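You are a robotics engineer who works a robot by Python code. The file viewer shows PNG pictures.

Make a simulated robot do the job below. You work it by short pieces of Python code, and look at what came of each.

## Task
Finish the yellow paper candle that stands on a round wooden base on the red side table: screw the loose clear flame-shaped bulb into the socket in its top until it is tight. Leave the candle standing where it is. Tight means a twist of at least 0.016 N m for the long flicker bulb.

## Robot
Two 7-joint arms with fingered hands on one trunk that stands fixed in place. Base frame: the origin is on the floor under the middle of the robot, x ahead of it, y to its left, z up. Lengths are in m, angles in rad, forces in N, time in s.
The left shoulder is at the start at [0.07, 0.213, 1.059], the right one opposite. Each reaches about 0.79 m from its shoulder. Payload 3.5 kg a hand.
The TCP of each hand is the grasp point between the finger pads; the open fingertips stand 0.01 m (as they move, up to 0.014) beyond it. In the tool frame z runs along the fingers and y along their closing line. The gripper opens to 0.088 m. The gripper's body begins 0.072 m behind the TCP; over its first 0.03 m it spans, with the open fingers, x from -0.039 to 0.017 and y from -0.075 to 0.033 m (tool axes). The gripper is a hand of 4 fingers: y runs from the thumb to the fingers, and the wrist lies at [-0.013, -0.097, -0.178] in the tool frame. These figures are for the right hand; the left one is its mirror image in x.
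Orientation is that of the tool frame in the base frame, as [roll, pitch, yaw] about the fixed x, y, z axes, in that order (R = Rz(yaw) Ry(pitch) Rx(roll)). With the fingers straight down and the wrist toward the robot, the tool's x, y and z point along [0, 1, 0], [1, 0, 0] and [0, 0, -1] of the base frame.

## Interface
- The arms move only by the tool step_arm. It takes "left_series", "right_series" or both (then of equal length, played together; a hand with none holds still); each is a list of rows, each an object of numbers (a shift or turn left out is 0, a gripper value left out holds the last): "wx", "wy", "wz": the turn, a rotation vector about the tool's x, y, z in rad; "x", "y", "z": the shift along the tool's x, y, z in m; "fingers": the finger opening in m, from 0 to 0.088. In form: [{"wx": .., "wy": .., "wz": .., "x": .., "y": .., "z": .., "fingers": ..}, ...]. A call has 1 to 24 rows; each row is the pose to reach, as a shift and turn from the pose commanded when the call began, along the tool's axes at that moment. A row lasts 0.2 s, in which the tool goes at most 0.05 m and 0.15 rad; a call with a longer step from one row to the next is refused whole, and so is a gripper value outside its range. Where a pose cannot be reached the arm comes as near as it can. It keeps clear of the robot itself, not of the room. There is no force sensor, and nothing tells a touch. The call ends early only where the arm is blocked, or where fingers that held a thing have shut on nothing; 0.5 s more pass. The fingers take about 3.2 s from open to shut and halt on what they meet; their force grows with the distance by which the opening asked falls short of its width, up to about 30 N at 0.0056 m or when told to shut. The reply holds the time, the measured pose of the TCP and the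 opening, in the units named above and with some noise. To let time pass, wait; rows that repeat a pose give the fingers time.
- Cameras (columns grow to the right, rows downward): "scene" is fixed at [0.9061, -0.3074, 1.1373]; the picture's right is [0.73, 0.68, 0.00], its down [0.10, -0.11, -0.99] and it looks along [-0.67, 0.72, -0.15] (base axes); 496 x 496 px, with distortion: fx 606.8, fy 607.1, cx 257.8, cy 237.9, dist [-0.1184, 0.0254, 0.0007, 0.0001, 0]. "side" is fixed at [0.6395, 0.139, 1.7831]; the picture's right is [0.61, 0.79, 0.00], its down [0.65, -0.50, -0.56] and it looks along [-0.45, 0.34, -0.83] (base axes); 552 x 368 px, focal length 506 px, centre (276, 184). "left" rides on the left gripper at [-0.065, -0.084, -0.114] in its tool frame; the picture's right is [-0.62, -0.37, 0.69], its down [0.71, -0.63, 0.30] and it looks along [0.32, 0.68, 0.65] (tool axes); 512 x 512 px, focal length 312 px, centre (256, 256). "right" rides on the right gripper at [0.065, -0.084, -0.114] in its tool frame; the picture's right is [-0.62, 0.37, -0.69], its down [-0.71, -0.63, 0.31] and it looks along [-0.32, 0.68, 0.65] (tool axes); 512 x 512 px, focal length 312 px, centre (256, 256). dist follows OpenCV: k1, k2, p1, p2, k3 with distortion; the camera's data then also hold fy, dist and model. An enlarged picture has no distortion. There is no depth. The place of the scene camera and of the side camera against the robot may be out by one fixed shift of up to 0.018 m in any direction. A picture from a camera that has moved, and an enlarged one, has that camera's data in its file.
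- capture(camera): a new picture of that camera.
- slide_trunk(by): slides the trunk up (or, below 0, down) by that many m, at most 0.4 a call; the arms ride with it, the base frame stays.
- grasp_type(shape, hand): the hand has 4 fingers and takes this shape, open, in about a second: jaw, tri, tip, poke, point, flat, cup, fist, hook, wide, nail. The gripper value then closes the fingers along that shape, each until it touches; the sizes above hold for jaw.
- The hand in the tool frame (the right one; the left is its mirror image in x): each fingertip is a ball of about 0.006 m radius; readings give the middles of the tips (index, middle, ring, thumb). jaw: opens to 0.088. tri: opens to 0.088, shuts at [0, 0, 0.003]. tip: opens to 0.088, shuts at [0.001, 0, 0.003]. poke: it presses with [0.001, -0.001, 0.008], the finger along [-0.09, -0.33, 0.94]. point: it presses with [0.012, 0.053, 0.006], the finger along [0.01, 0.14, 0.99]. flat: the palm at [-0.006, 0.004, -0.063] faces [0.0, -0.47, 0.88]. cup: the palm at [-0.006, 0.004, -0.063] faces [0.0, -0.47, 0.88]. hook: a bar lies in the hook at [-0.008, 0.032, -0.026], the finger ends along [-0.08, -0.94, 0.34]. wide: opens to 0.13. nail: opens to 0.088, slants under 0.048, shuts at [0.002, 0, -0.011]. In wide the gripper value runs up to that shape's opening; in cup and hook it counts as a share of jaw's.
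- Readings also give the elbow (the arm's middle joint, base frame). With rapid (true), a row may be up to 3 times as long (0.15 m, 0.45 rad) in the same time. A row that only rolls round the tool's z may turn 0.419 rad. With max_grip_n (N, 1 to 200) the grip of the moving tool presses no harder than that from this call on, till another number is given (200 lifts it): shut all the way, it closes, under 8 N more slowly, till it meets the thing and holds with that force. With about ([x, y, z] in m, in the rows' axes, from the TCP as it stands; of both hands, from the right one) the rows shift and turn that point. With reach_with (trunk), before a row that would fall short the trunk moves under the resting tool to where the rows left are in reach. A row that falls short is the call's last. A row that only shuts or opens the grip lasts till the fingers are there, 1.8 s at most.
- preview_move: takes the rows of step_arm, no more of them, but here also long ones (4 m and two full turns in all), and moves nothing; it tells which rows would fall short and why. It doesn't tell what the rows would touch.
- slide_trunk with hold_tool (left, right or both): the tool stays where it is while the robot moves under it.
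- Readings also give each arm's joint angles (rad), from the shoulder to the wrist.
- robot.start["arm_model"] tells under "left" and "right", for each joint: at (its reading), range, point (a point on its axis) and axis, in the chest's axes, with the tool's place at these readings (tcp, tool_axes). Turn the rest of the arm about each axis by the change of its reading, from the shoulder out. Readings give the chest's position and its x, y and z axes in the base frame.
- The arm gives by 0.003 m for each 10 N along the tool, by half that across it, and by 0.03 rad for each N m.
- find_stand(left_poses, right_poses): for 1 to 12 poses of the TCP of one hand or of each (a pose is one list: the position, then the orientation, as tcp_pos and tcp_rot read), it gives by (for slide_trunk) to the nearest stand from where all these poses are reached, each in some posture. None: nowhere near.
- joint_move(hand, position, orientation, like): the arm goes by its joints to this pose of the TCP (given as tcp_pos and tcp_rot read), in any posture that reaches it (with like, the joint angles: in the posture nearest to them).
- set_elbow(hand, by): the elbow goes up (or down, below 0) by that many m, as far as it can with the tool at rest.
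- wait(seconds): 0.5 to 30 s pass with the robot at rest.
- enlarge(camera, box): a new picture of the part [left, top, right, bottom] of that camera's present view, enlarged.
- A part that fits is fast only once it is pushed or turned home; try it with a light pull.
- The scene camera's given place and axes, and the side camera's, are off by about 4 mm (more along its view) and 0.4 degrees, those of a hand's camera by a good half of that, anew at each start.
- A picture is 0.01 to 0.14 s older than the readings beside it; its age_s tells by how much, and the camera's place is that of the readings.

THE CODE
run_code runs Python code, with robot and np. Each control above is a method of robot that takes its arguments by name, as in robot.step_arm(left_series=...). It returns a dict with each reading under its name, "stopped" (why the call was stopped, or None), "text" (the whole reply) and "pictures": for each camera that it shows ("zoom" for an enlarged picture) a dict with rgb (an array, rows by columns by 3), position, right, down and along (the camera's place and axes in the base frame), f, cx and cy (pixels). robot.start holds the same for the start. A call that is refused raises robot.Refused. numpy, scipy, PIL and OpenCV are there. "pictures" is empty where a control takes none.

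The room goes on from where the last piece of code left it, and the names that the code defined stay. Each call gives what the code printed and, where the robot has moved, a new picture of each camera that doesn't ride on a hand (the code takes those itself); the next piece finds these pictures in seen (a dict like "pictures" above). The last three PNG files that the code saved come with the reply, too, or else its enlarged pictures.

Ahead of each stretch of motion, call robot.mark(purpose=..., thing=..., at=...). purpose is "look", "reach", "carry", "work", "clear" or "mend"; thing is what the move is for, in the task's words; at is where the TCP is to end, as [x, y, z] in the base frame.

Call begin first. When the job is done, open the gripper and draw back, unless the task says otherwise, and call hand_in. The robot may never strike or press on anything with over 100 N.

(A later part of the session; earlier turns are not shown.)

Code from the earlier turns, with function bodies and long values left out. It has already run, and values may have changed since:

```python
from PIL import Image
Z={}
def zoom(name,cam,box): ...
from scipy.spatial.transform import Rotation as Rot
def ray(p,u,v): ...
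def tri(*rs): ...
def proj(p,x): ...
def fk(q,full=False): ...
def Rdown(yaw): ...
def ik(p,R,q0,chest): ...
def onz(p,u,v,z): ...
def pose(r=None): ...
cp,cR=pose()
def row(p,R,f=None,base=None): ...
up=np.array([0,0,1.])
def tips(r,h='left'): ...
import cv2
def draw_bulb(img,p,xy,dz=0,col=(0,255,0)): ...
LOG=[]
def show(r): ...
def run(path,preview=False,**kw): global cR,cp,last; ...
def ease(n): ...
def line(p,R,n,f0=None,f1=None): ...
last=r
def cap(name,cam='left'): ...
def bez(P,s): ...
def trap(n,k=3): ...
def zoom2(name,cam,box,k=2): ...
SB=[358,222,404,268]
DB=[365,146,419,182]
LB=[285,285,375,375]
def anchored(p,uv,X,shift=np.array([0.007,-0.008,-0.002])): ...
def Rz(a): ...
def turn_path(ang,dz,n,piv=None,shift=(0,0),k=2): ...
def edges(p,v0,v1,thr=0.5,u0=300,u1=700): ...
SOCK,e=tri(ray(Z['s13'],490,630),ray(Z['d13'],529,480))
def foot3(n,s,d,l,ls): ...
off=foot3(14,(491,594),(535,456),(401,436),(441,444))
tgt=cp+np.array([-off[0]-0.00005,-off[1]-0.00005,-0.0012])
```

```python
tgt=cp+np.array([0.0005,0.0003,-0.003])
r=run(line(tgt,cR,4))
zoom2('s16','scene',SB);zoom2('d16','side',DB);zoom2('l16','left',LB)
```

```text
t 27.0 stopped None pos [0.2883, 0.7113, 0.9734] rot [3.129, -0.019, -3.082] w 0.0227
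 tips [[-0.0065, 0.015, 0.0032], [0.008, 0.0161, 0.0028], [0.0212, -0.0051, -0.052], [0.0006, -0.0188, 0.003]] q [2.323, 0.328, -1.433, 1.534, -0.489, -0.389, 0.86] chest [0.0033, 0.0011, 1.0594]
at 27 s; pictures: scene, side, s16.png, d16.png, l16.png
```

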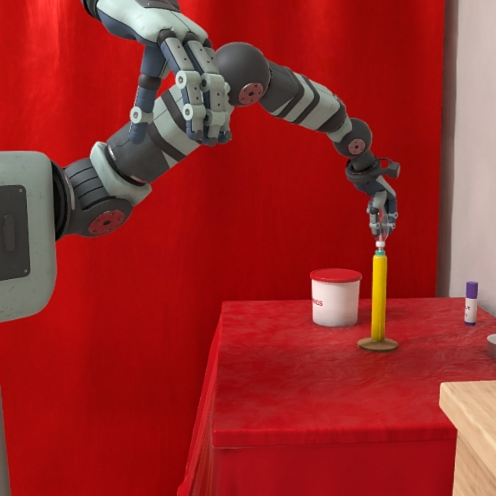

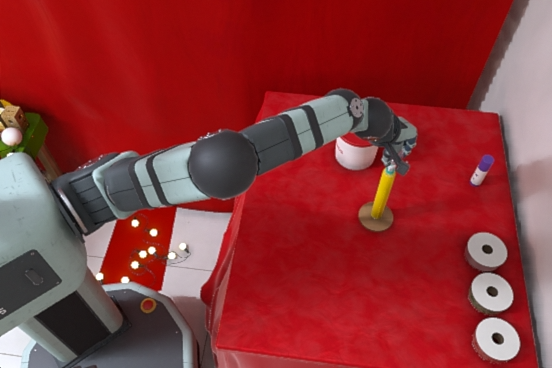

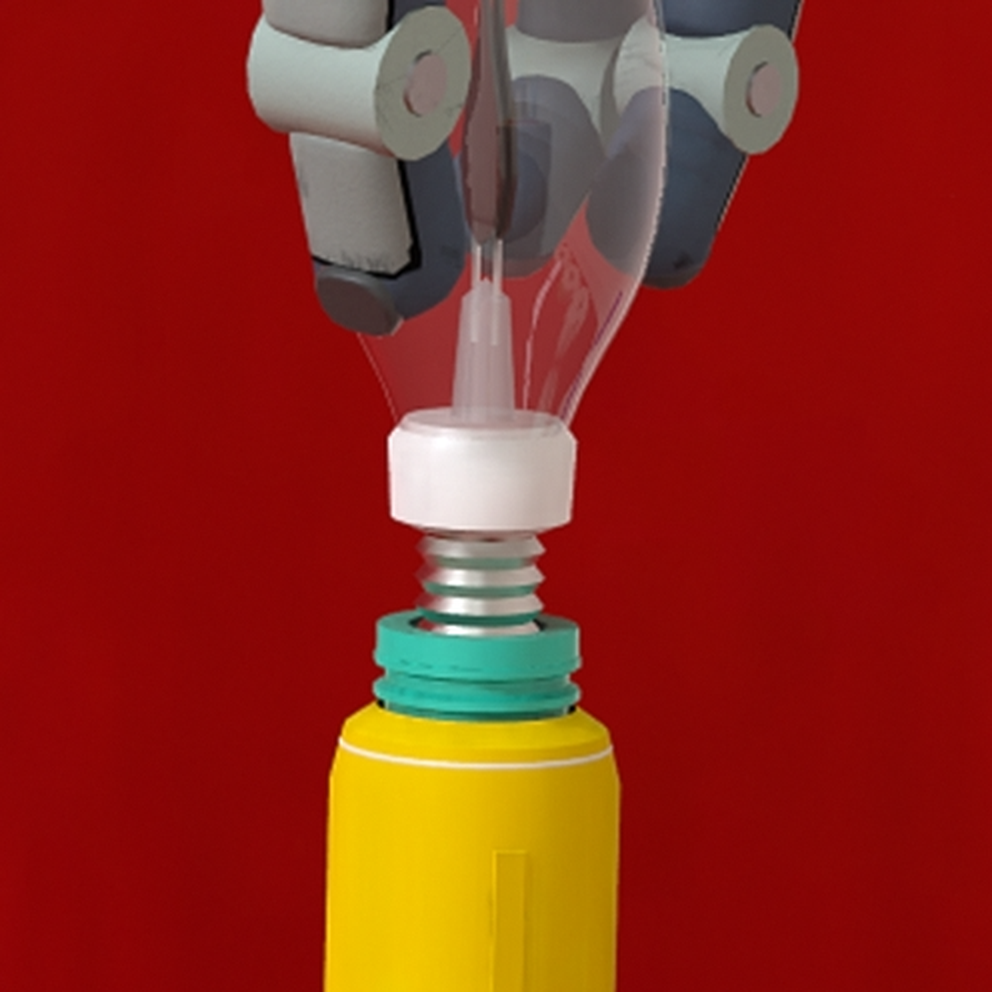

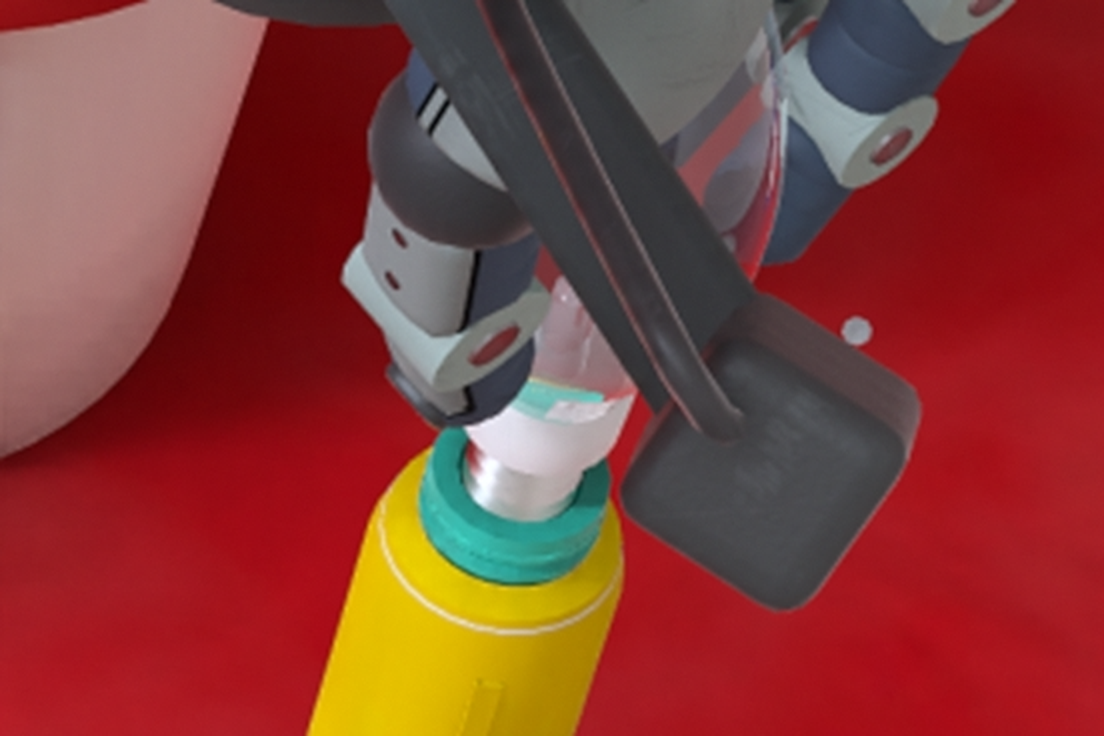

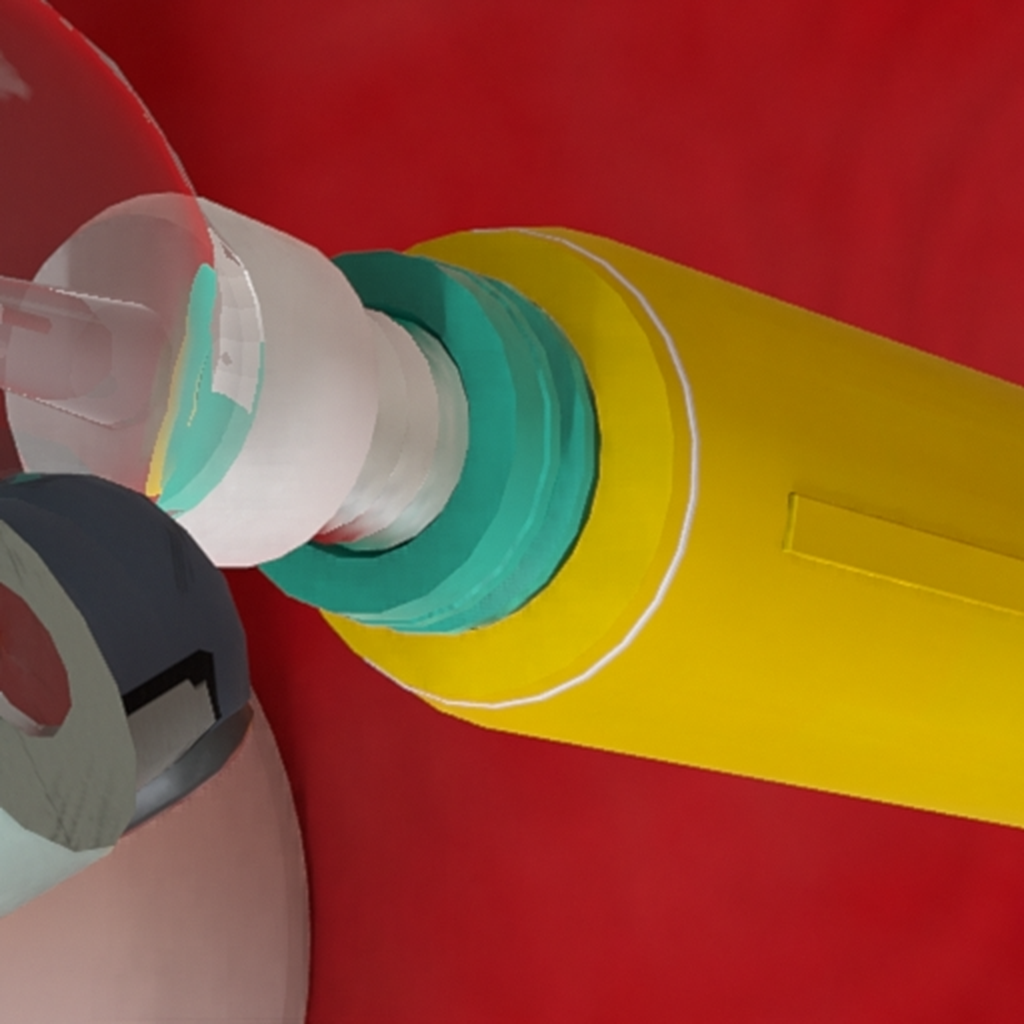

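```python
x,e=tri(ray(Z['s16'],478,628),ray(Z['d16'],521,471));print((x-SOCK)*1000,e)
print([l for l in last['text'].split('\n') if 'allow' in l])
path=turn_path(1.6,-0.0007,13,None,shift=(0.0006,0.0002))
path=[(p+np.array([0.001,0,0])*min(1,(i+1)/3),R,f) for i,(p,R,f) in enumerate(path)]
txt=robot.preview_move(left_series=[row(*a) for a in path])['text'];print(txt)
if txt.startswith('every'):
    r=run(path)
    zoom2('s17','scene',SB);zoom2('d17','side',DB);zoom2('l17','left',LB)
```

```text
[-1.3231  0.1435  0.0063] [0.0001, 0.0001]
["left joints allow a turn about the tool's z of: [1.571, -1.571]"]
every row is in reach
left fingertips at the last pose, as now bent (base frame): [[0.307, 0.705, 0.969], [0.307, 0.72, 0.969], [0.284, 0.732, 1.024], [0.272, 0.712, 0.969]]
t 30.7 stopped None pos [0.291, 0.7131, 0.9736] rot [3.132, -0.015, 1.6] w 0.0231
 tips [[-0.0065, 0.015, 0.0032], [0.008, 0.0161, 0.0028], [0.0212, -0.0051, -0.052], [0.0006, -0.0188, 0.003]] q [2.862, 1.028, -1.454, 0.714, -1.316, -0.702, -0.244] chest [0.0022, 0.0018, 1.059]
at 31 s; pictures: scene, side, s17.png, d17.png, l17.png
```

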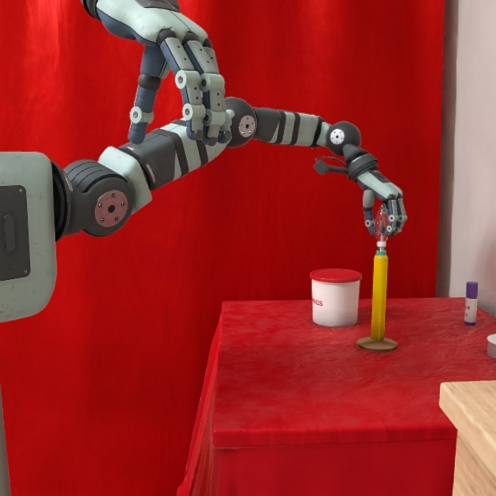

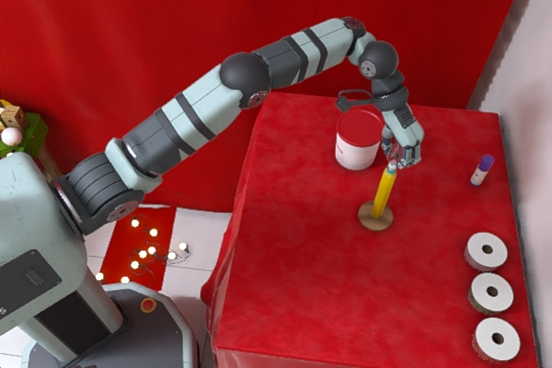

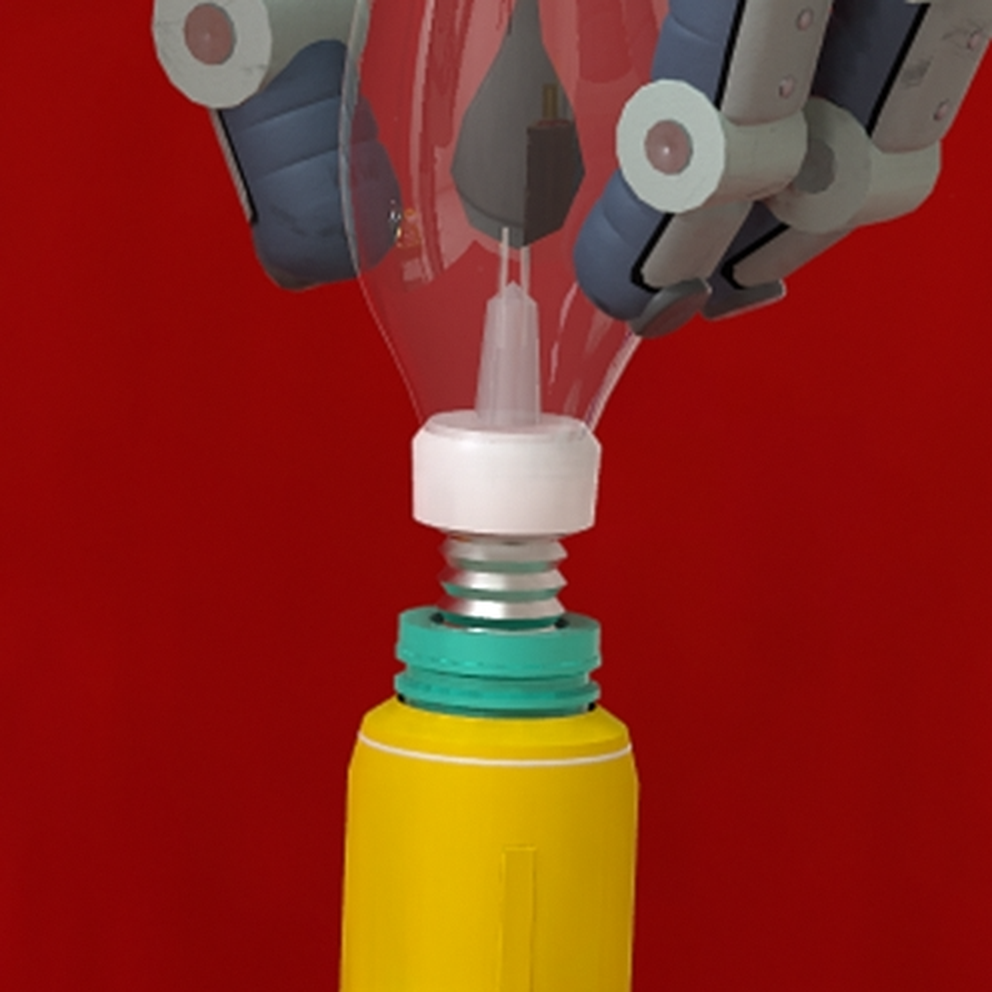

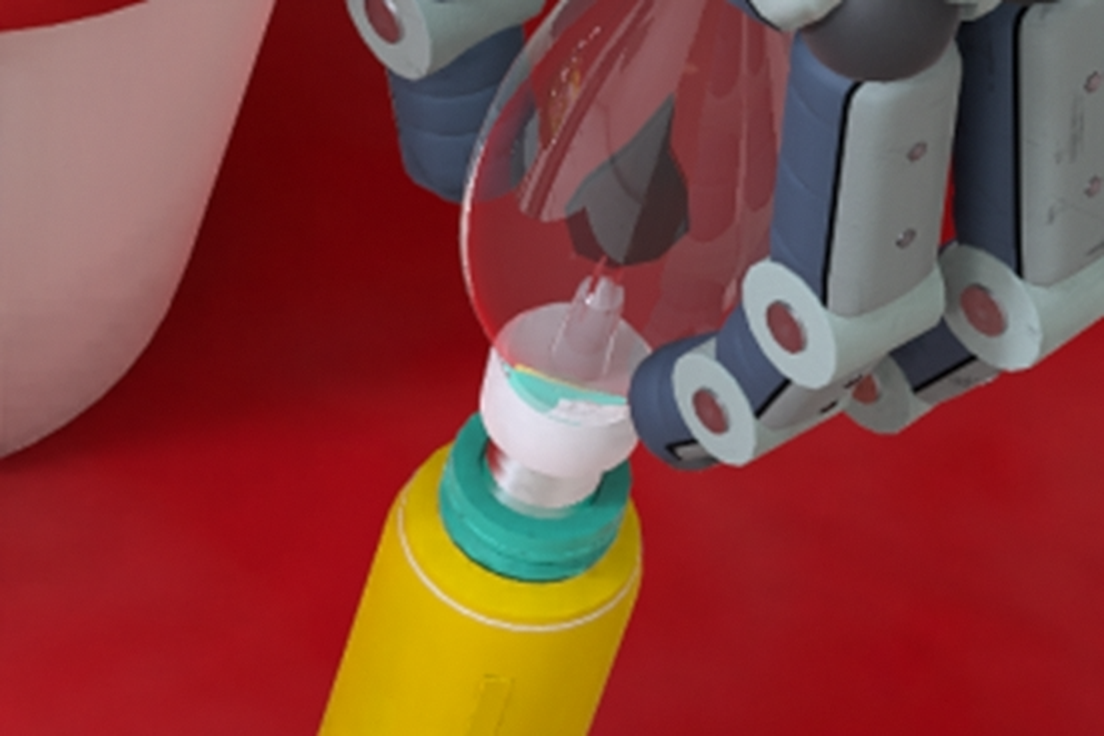

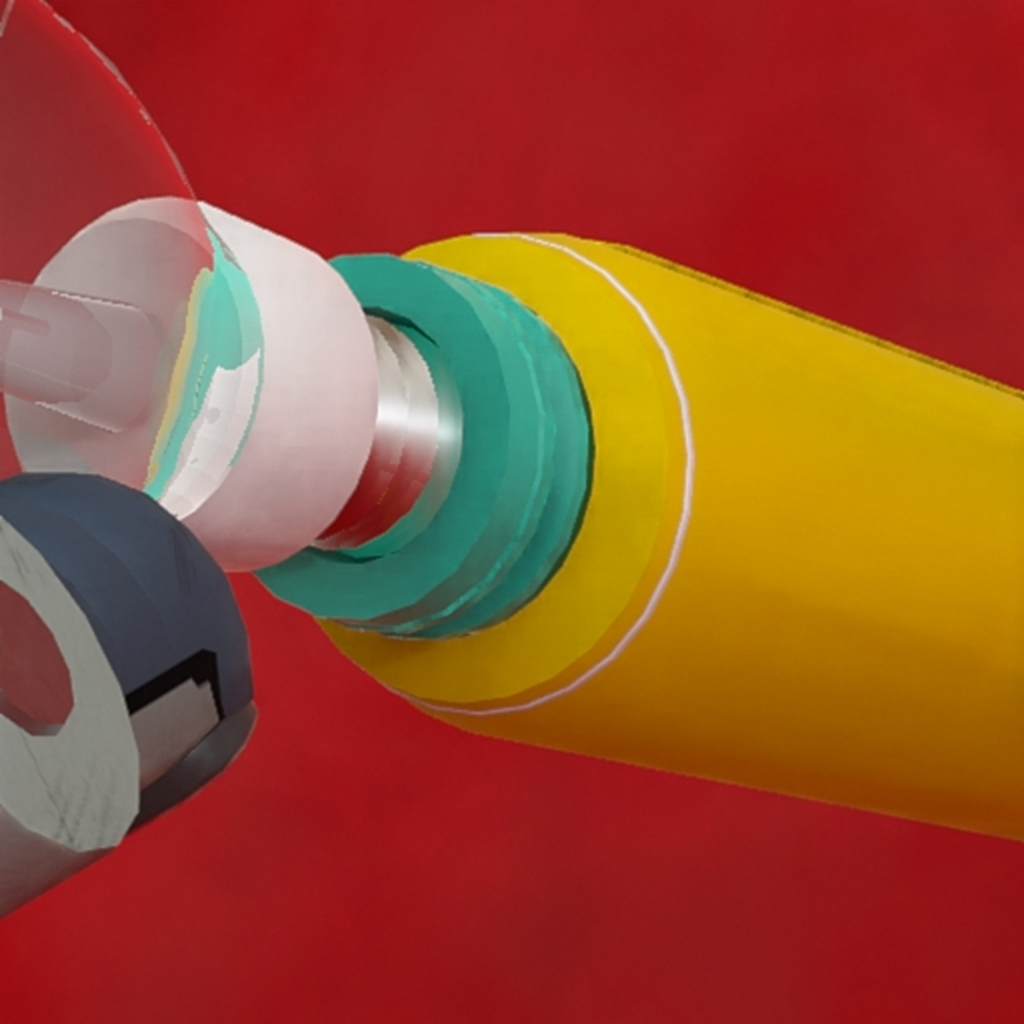

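```python
from scipy import ndimage as ndi
def zq(cam,box,k=2):
    r=robot.enlarge(camera=cam,box=box);p=dict(r['pictures']['zoom'])
    im=Image.fromarray(p['rgb']);im=im.resize((im.width*k,im.height*k),Image.LANCZOS)
    p['rgb']=np.array(im);p['f']*=k;p['cx']*=k;p['cy']*=k;return p
def match(ref,img,box,rad=90,ch=1):
    l,t,r_,b_=box;T=ref[t:b_,l:r_].astype(np.float32)
    l0,t0=max(l-rad,0),max(t-rad,0);I=img[t0:b_+rad,l0:r_+rad].astype(np.float32)
    m=cv2.matchTemplate(I,T,cv2.TM_CCOEFF_NORMED);j,i=np.unravel_index(m.argmax(),m.shape)
    def sub(a,b,c):return 0.5*(a-c)/(a-2*b+c)
    di=sub(*m[j,i-1:i+2]) if 0<i<m.shape[1]-1 else 0;dj=sub(*m[j-1:j+2,i]) if 0<j<m.shape[0]-1 else 0
    return np.array([l0+i+di-l,t0+j+dj-t]),float(m.max())
def state(s,d):
    ds,q1=match(Z['s15']['rgb'],s['rgb'],(325,665,650,800))
    dd,q2=match(Z['d15']['rgb'],d['rgb'],(360,545,650,670))
    x,e=tri(ray(s,490+ds[0]*1.03,630+ds[1]),ray(d,529+dd[0]*1.03,480+dd[1]*1.03))
    dc,q3=match(Z['s15']['rgb'],s['rgb'],(375,385,600,470),rad=170)
    gap=((630+ds[1])-(489+dc[1]))*0.092
    # seam: vertical edges on the tube
    g=s['rgb'][880:985,:,:].astype(float);g=g[...,0]+g[...,1]
    g=np.array([np.interp(np.arange(992)-0.029*(i-52),np.arange(992),g[i]) for i in range(len(g))]).mean(0)
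    return dict(sock=((x-SOCK)*1000).round(2),res=e[0],gap=round(gap,2),q=np.round([q1,q2,q3],2))
for n in (13,15,16,17):print(n,state(Z['s%d'%n],Z['d%d'%n]))
print(cp)
zoom('sc2','scene',[320,240,440,360]);zoom('dc2','side',[345,155,415,240])
def basepos(sc,dc):
    d1,q1=match(Z['sc']['rgb'],sc['rgb'],(145,385,330,470),20);d2,q2=match(Z['dc']['rgb'],dc['rgb'],(200,235,345,345),20)
    x,e=tri(ray(sc,237+d1[0],424+d1[1]),ray(dc,259+d2[0],265+d2[1]));x0,_=tri(ray(sc,237,424),ray(dc,259,265))
    return ((x-x0)*1000).round(2),round(q1,2),round(q2,2)
print('base',basepos(Z['sc2'],Z['dc2']))
print([l for l in last['text'].split('\n') if 'allow' in l])
```

```text
13 {'sock': array([-0.,  0., -0.]), 'res': 0.0, 'gap': np.float64(14.9), 'q': array([1., 1., 1.])}
15 {'sock': array([-0.,  0.,  0.]), 'res': 0.0, 'gap': np.float64(12.97), 'q': array([1., 1., 1.])}
16 {'sock': array([-1.25,  0.1 ,  0.21]), 'res': 0.0001, 'gap': np.float64(9.85), 'q': array([1.  , 1.  , 0.99])}
17 {'sock': array([-0.25,  1.92,  0.44]), 'res': 0.0, 'gap': np.float64(9.28), 'q': array([0.99, 0.99, 0.99])}
[0.2905 0.713  0.9718]
sc2 (496, 496, 3) {'position': array([ 0.9061, -0.3074,  1.1373]), 'right': array([0.7337, 0.6795, 0.    ]), 'down': array([ 0.1041, -0.1124, -0.9882]), 'along': array([-0.6715,  0.725 , -0.1532]), 'f': 2451.5, 'cx': -251.6, 'cy': -6.5, 'age_s': 0.074}
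dc2 (368, 552, 3) {'position': array([0.6395, 0.139 , 1.7831]), 'right': array([0.6093, 0.7929, 0.    ]), 'down': array([ 0.6547, -0.503 , -0.5642]), 'along': array([-0.4474,  0.3438, -0.8256]), 'f': 2188.7, 'cx': -174.3, 'cy': 125.6, 'age_s': 0.098}
base (array([-1.9 ,  0.67,  0.37]), 0.94, 0.96)
["left joints allow a turn about the tool's z of: [0.0, -3.142]"]
at 31 s; pictures: sc2.png, dc2.png
```

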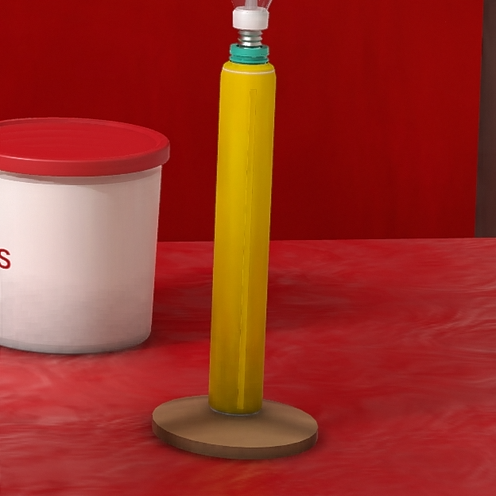

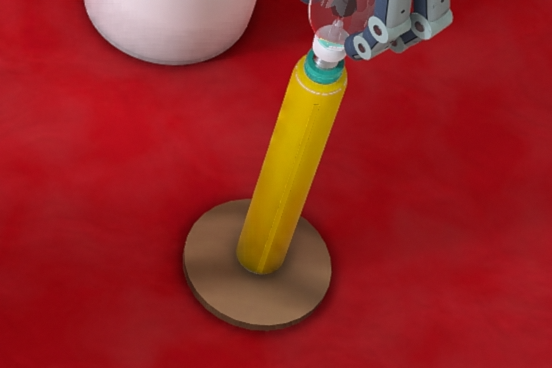

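```python
YH,YL=4.6,1.55
def back_path(y0,y1,P1,n=21,op=0.046,pre=None):
    p0=cp if pre is None else cp+np.array(pre)
    path=[] if pre is None else [(p0,cR,None)]
    path.append((p0,cR,0.036))
    tilt=Rot.from_matrix(Rdown(y0).T@cR).as_rotvec()
    for i,s in enumerate(trap(n,2)):
        h=min(1,s*2.5)
        p=p0+(np.array(P1)-p0)*np.array([s,s,h])
        path.append((p,Rdown(y0+(y1-y0)*s)@Rot.from_rotvec(tilt*(1-s)).as_matrix(),op if i<n-3 else 0.039))
    return path
P1=np.array([0.2875,0.7125,0.9857])
robot.mark(purpose='reach',thing='clear flame-shaped bulb',at=P1.tolist())
r=run(back_path(1.6,YH,P1,22,pre=(-0.0015,-0.0012,-0.0004)))
def look(n):
    s=zoom2('s%d'%n,'scene',SB);d=zoom2('d%d'%n,'side',DB);zoom2('l%d'%n,'left',LB)
    st=state(s,d);print(st,'base',basepos(zq('scene',[320,240,440,360],1),zq('side',[345,155,415,240],1)));return st
look(18)
```

```text
t 37.0 stopped None pos [0.2887, 0.7113, 0.9861] rot [3.14, 0.001, -1.683] w 0.0395
 tips [[-0.0068, 0.0264, 0.0029], [0.0075, 0.0262, 0.0038], [0.0211, -0.0057, -0.0467], [-0.0006, -0.0255, 0.0018]] q [2.154, 0.67, -1.094, 0.674, 0.108, -1.662, 1.744] chest [0.0029, 0.0018, 1.0578]
{'sock': array([-2.06,  0.65, -0.02]), 'res': 0.0, 'gap': np.float64(9.32), 'q': array([1.  , 1.  , 0.99])} base (array([-1.91,  0.66, -0.04]), 0.98, 0.98)
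at 37 s; pictures: scene, side, s18.png, d18.png, l18.png
```

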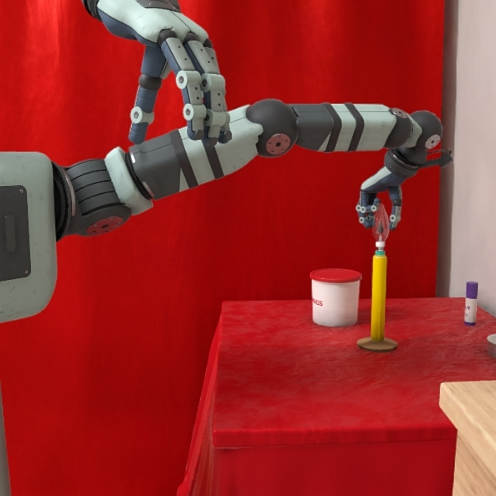

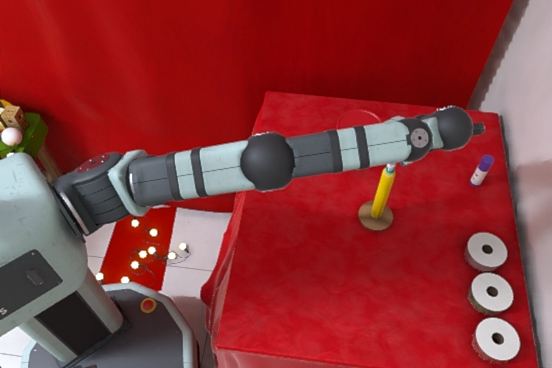

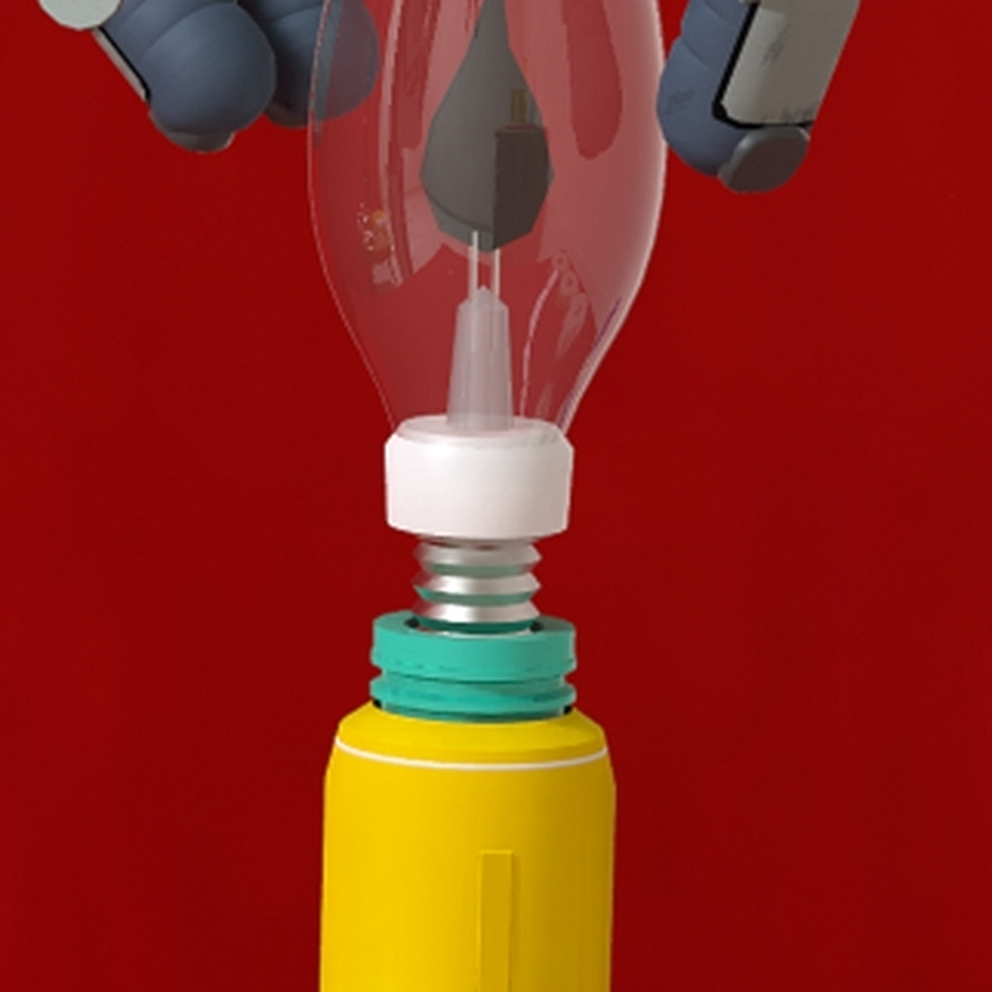

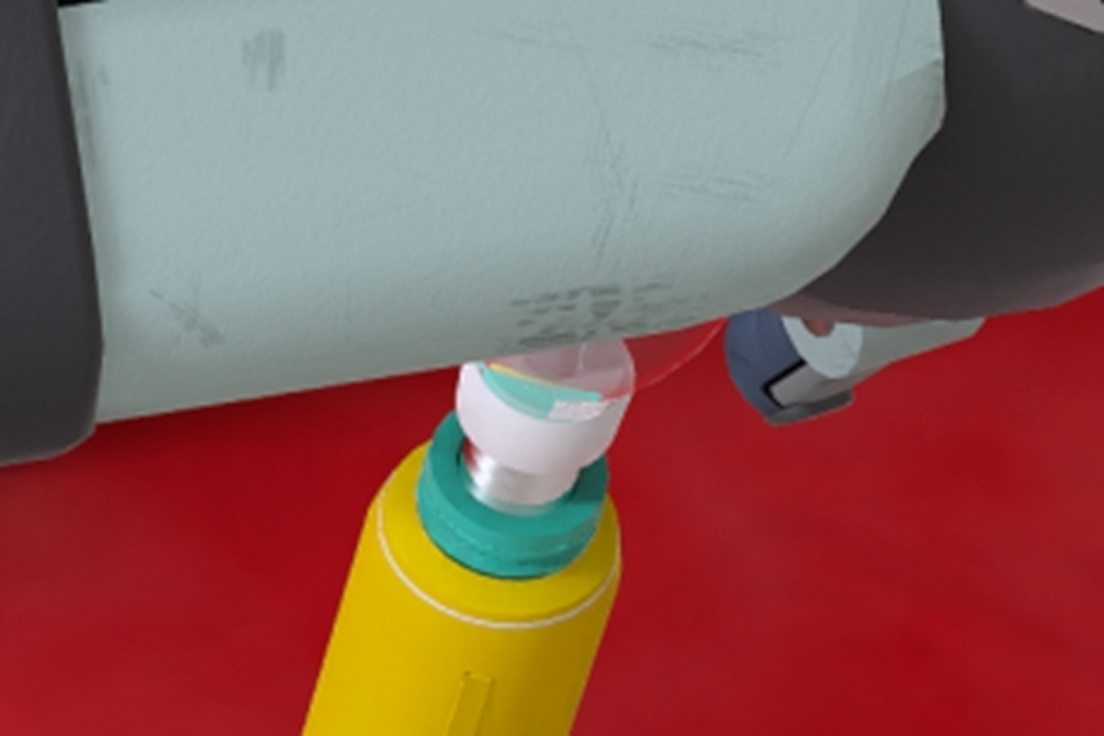

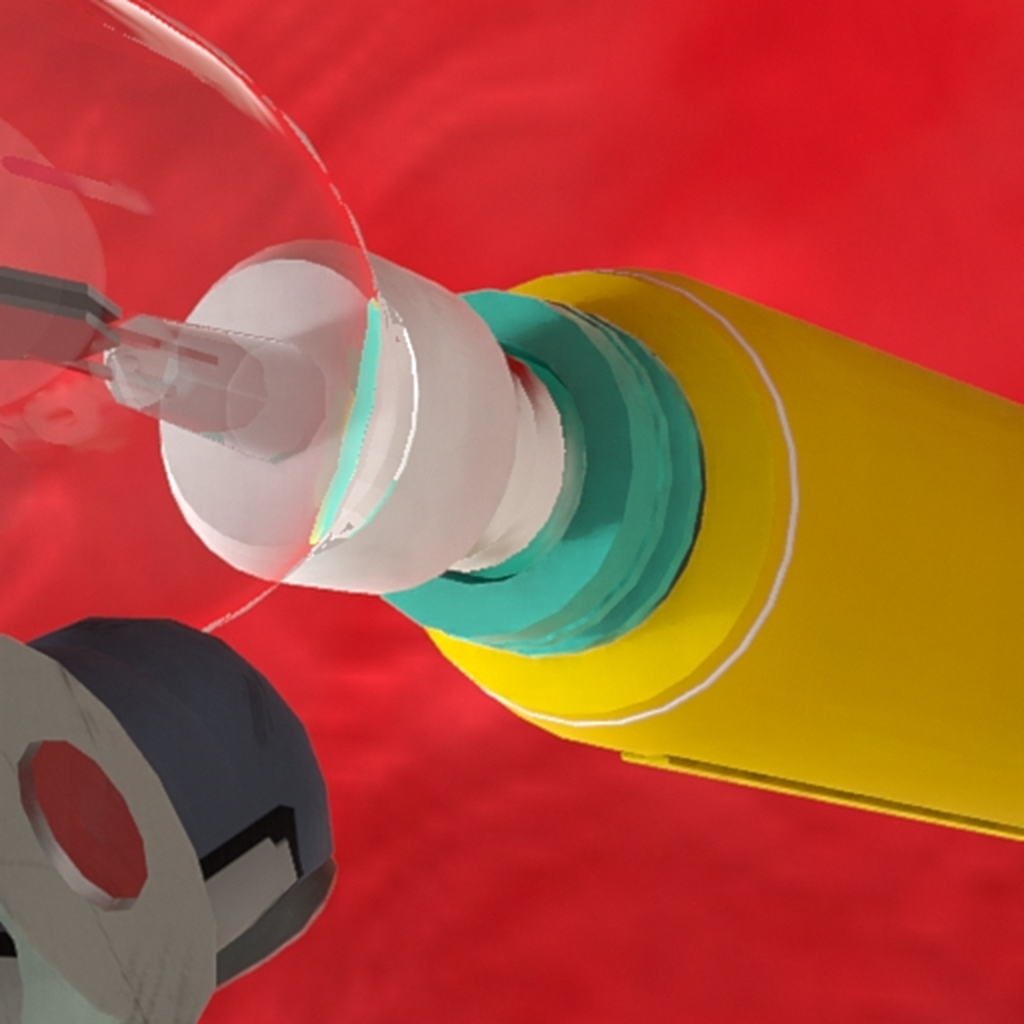

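```python
# command xy that centres the hand on the candle at its first place, by yaw
KY=[1.55,3.2,4.6];KX=np.array([[0.2904,0.7108],[0.2905,0.7127],[0.2889,0.7122]])
def cen(y,d): return np.array([np.interp(y,KY,KX[:,0]),np.interp(y,KY,KX[:,1])])+np.array(d[:2])/1000
def stroke_path(y0,y1,d,n=22,pre=0.0008,extra=0.0015,close=True):
    z0=cp[2];path=[]
    if close: path=[(np.r_[cen(y0,d),z0],cR,0.034),(np.r_[cen(y0,d),z0],cR,0.0)]
    for i,s in enumerate(trap(n,2)):
        y=y0+(y1-y0)*s
        z=z0-pre*min(1,(i+1)/2)-s*((y0-y1)/(2*np.pi)*0.0025+extra)
        path.append((np.r_[cen(y,d),z],Rdown(y),None))
    return path
D=np.array([-2.06,0.65])
path=stroke_path(YH,YL,D)
robot.mark(purpose='work',thing='screw the bulb into the socket',at=path[-1][0].tolist())
r=run(path)
st=look(19)
```

```text
t 43.1 stopped None pos [0.2887, 0.7094, 0.9853] rot [3.137, 0.002, 1.546] w 0.0234
 tips [[-0.0082, 0.0172, 0.0034], [0.0076, 0.0181, 0.0028], [0.021, -0.005, -0.0533], [-0.0011, -0.019, 0.0028]] q [2.962, 1.115, -1.339, 0.56, -1.335, -0.929, -0.197] chest [0.0028, 0.0038, 1.0591]
{'sock': array([-1.13,  0.64,  0.14]), 'res': 0.0001, 'gap': np.float64(8.15), 'q': array([1.  , 0.99, 0.99])} base (array([-1.92,  0.65,  0.08]), 0.93, 0.97)
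at 43 s; pictures: scene, side, s19.png, d19.png, l19.png
```

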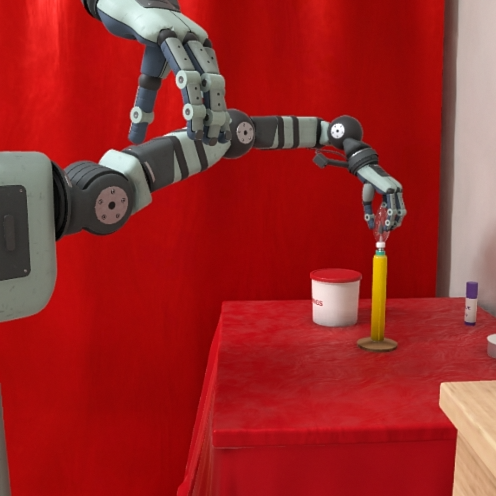

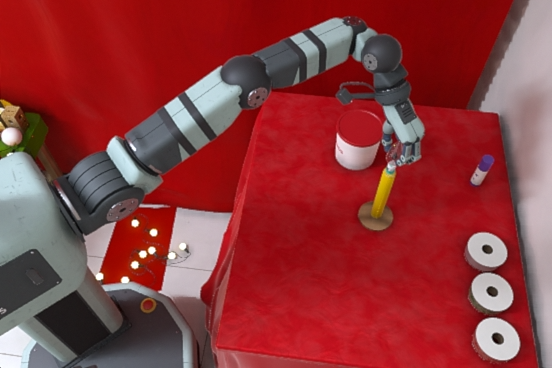

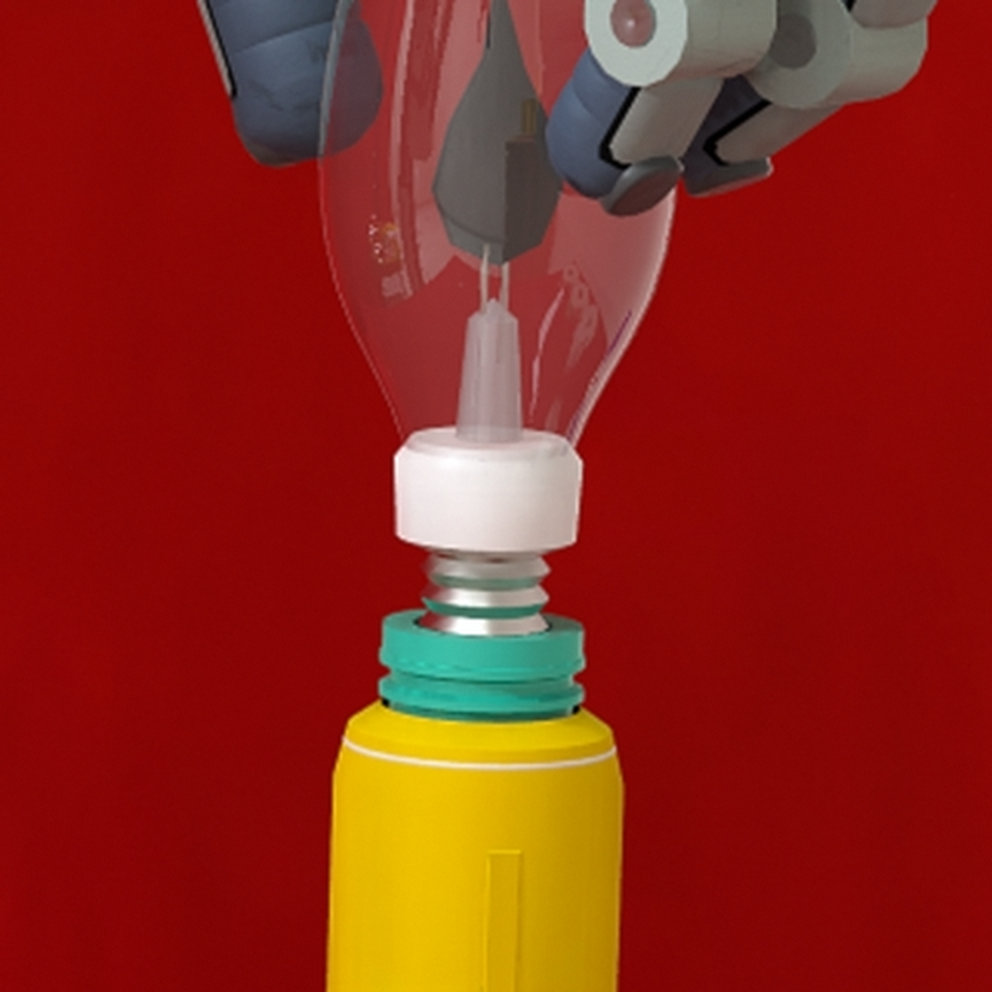

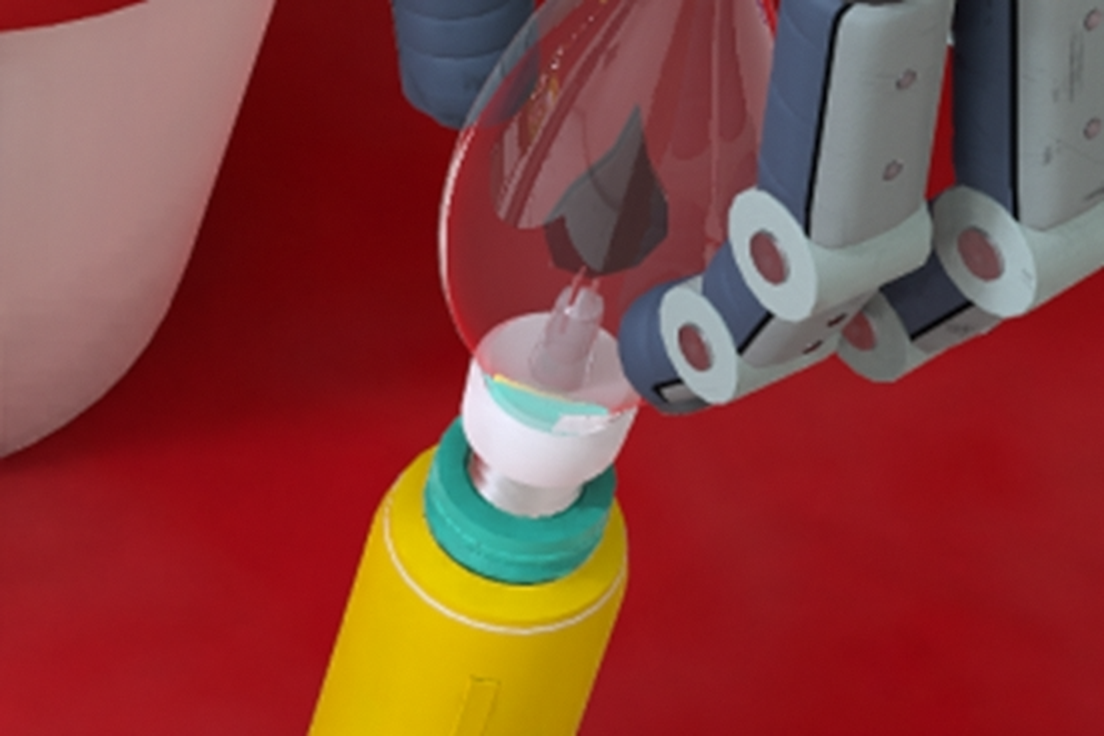

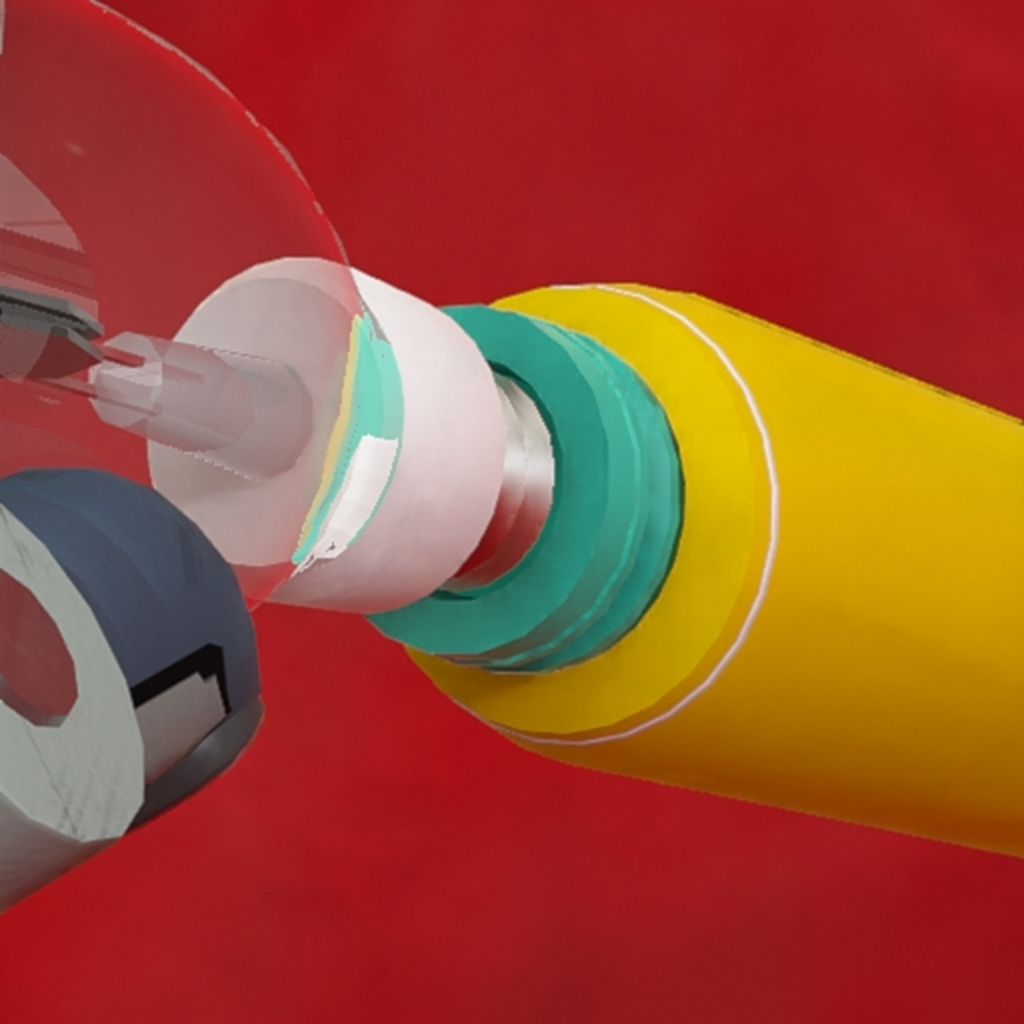

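```python
def seam(s):
    g=s['rgb'][880:985,:,:].astype(float);g=g[...,0]*0.5+g[...,1]
    g=np.array([np.interp(np.arange(992)-0.029*(i-52),np.arange(992),g[i]) for i in range(len(g))]).mean(0)
    c,w=edges(s,925,940,u0=250,u1=740)
    h=ndi.gaussian_filter1d(g,1.2)-ndi.gaussian_filter1d(g,5)
    lo,hi=int(c-w/2+14),int(c+w/2-14);i=lo+np.argmin(h[lo:hi])
    return round(float(np.degrees(np.arcsin((i-c)/(w/2)))),1),round(float(h[i]),1)
print([seam(Z['s%d'%n]) for n in (5,15,17,18,19)])
KX[0]=[0.2897,0.7109];ycur=YL;YL=1.65;NN=20
def cycle(y_end=None,n=21,**kw):
    global ycur,st,D,NN
    y_end=YL if y_end is None else y_end
    b_=basepos(zq('scene',[320,240,440,360],1),zq('side',[345,155,415,240],1))[0];D=b_[:2]+[-0.12,0]
    P1=np.r_[cen(YH,D),0.9853-(9.3-st['gap'])/1000]
    robot.mark(purpose='reach',thing='clear flame-shaped bulb',at=P1.tolist())
    r=run(back_path(ycur,YH,P1,int(np.ceil((YH-ycur)/0.148))+1))
    if r['stopped']:return False
    s0=state(zq('scene',SB),zq('side',DB));print('free',s0);D=s0['sock'][:2]
    if np.linalg.norm(cen(YH,D)-cp[:2])>0.002:return False
    path=stroke_path(YH,y_end,D,n,**kw)
    robot.mark(purpose='work',thing='screw the bulb into the socket',at=path[-1][0].tolist())
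    r=run(path);ycur=y_end
    st=look(NN);sm=seam(Z['s%d'%NN]);NN+=1;print('seam',sm,'advance',round(s0['gap']-st['gap'],2))
    return (not r['stopped']) and s0['gap']-st['gap']>0.85*(YH-y_end)/(2*np.pi)*2.5
for k in range(2):
    if not cycle():print('check');break
```

```text
[(22.5, -9.9), (22.4, -10.6), (18.3, -9.5), (18.3, -10.0), (18.0, -11.2)]
t 49.3 stopped None pos [0.2878, 0.7117, 0.983] rot [3.141, -0.002, -1.685] w 0.0384
 tips [[-0.0073, 0.0249, 0.0042], [0.0091, 0.0262, 0.0035], [0.0214, -0.0063, -0.0454], [0.0008, -0.0259, 0.0033]] q [2.157, 0.677, -1.096, 0.674, 0.063, -1.658, 1.782] chest [0.0027, 0.0019, 1.0588]
free {'sock': array([-2.02,  0.61, -0.01]), 'res': 0.0, 'gap': np.float64(8.13), 'q': array([1.  , 1.  , 0.99])}
t 55.1 stopped None pos [0.288, 0.7108, 0.9821] rot [3.136, -0.005, 1.641] w 0.0248
 tips [[-0.007, 0.0167, 0.0033], [0.0067, 0.0191, 0.0033], [0.021, -0.0049, -0.0518], [0.0004, -0.0208, 0.0017]] q [2.855, 1.004, -1.478, 0.726, -1.328, -0.681, -0.194] chest [0.0017, 0.0024, 1.0586]
{'sock': array([-1.19,  1.23,  0.21]), 'res': 0.0001, 'gap': np.float64(6.91), 'q': array([0.99, 0.99, 0.98])} base (array([-1.94,  0.66,  0.16]), 0.94, 0.96)
seam (17.2, -7.5) advance 1.22
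t 60.9 stopped None pos [0.2871, 0.7124, 0.983] rot [3.139, -0.001, -1.684] w 0.0385
 tips [[-0.0082, 0.0249, 0.0029], [0.0068, 0.0253, 0.003], [0.0206, -0.0062, -0.0461], [-0.0002, -0.0265, 0.0032]] q [2.147, 0.67, -1.087, 0.686, 0.119, -1.648, 1.737] chest [0.0034, 0.0025, 1.0595]
free {'sock': array([-2.07,  0.67, -0.02]), 'res': 0.0, 'gap': np.float64(6.96), 'q': array([1.  , 1.  , 0.99])}
t 67.0 stopped None pos [0.2879, 0.7104, 0.9811] rot [-3.141, -0.002, 1.644] w 0.0254
 tips [[-0.0065, 0.0191, 0.0041], [0.0064, 0.0195, 0.0028], [0.0209, -0.0053, -0.0524], [0.0006, -0.0182, 0.0018]] q [2.876, 0.986, -1.468, 0.771, -1.285, -0.703, -0.236] chest [0.0019, 0.0016, 1.0587]
{'sock': array([-1.32,  0.67,  0.09]), 'res': 0.0, 'gap': np.float64(5.8), 'q': array([0.99, 0.99, 0.98])} base (array([-1.89,  0.88,  0.06]), 0.94, 0.96)
seam (17.0, -7.9) advance 1.16
at 67 s; pictures: scene, side, s21.png, d21.png, l21.png
```

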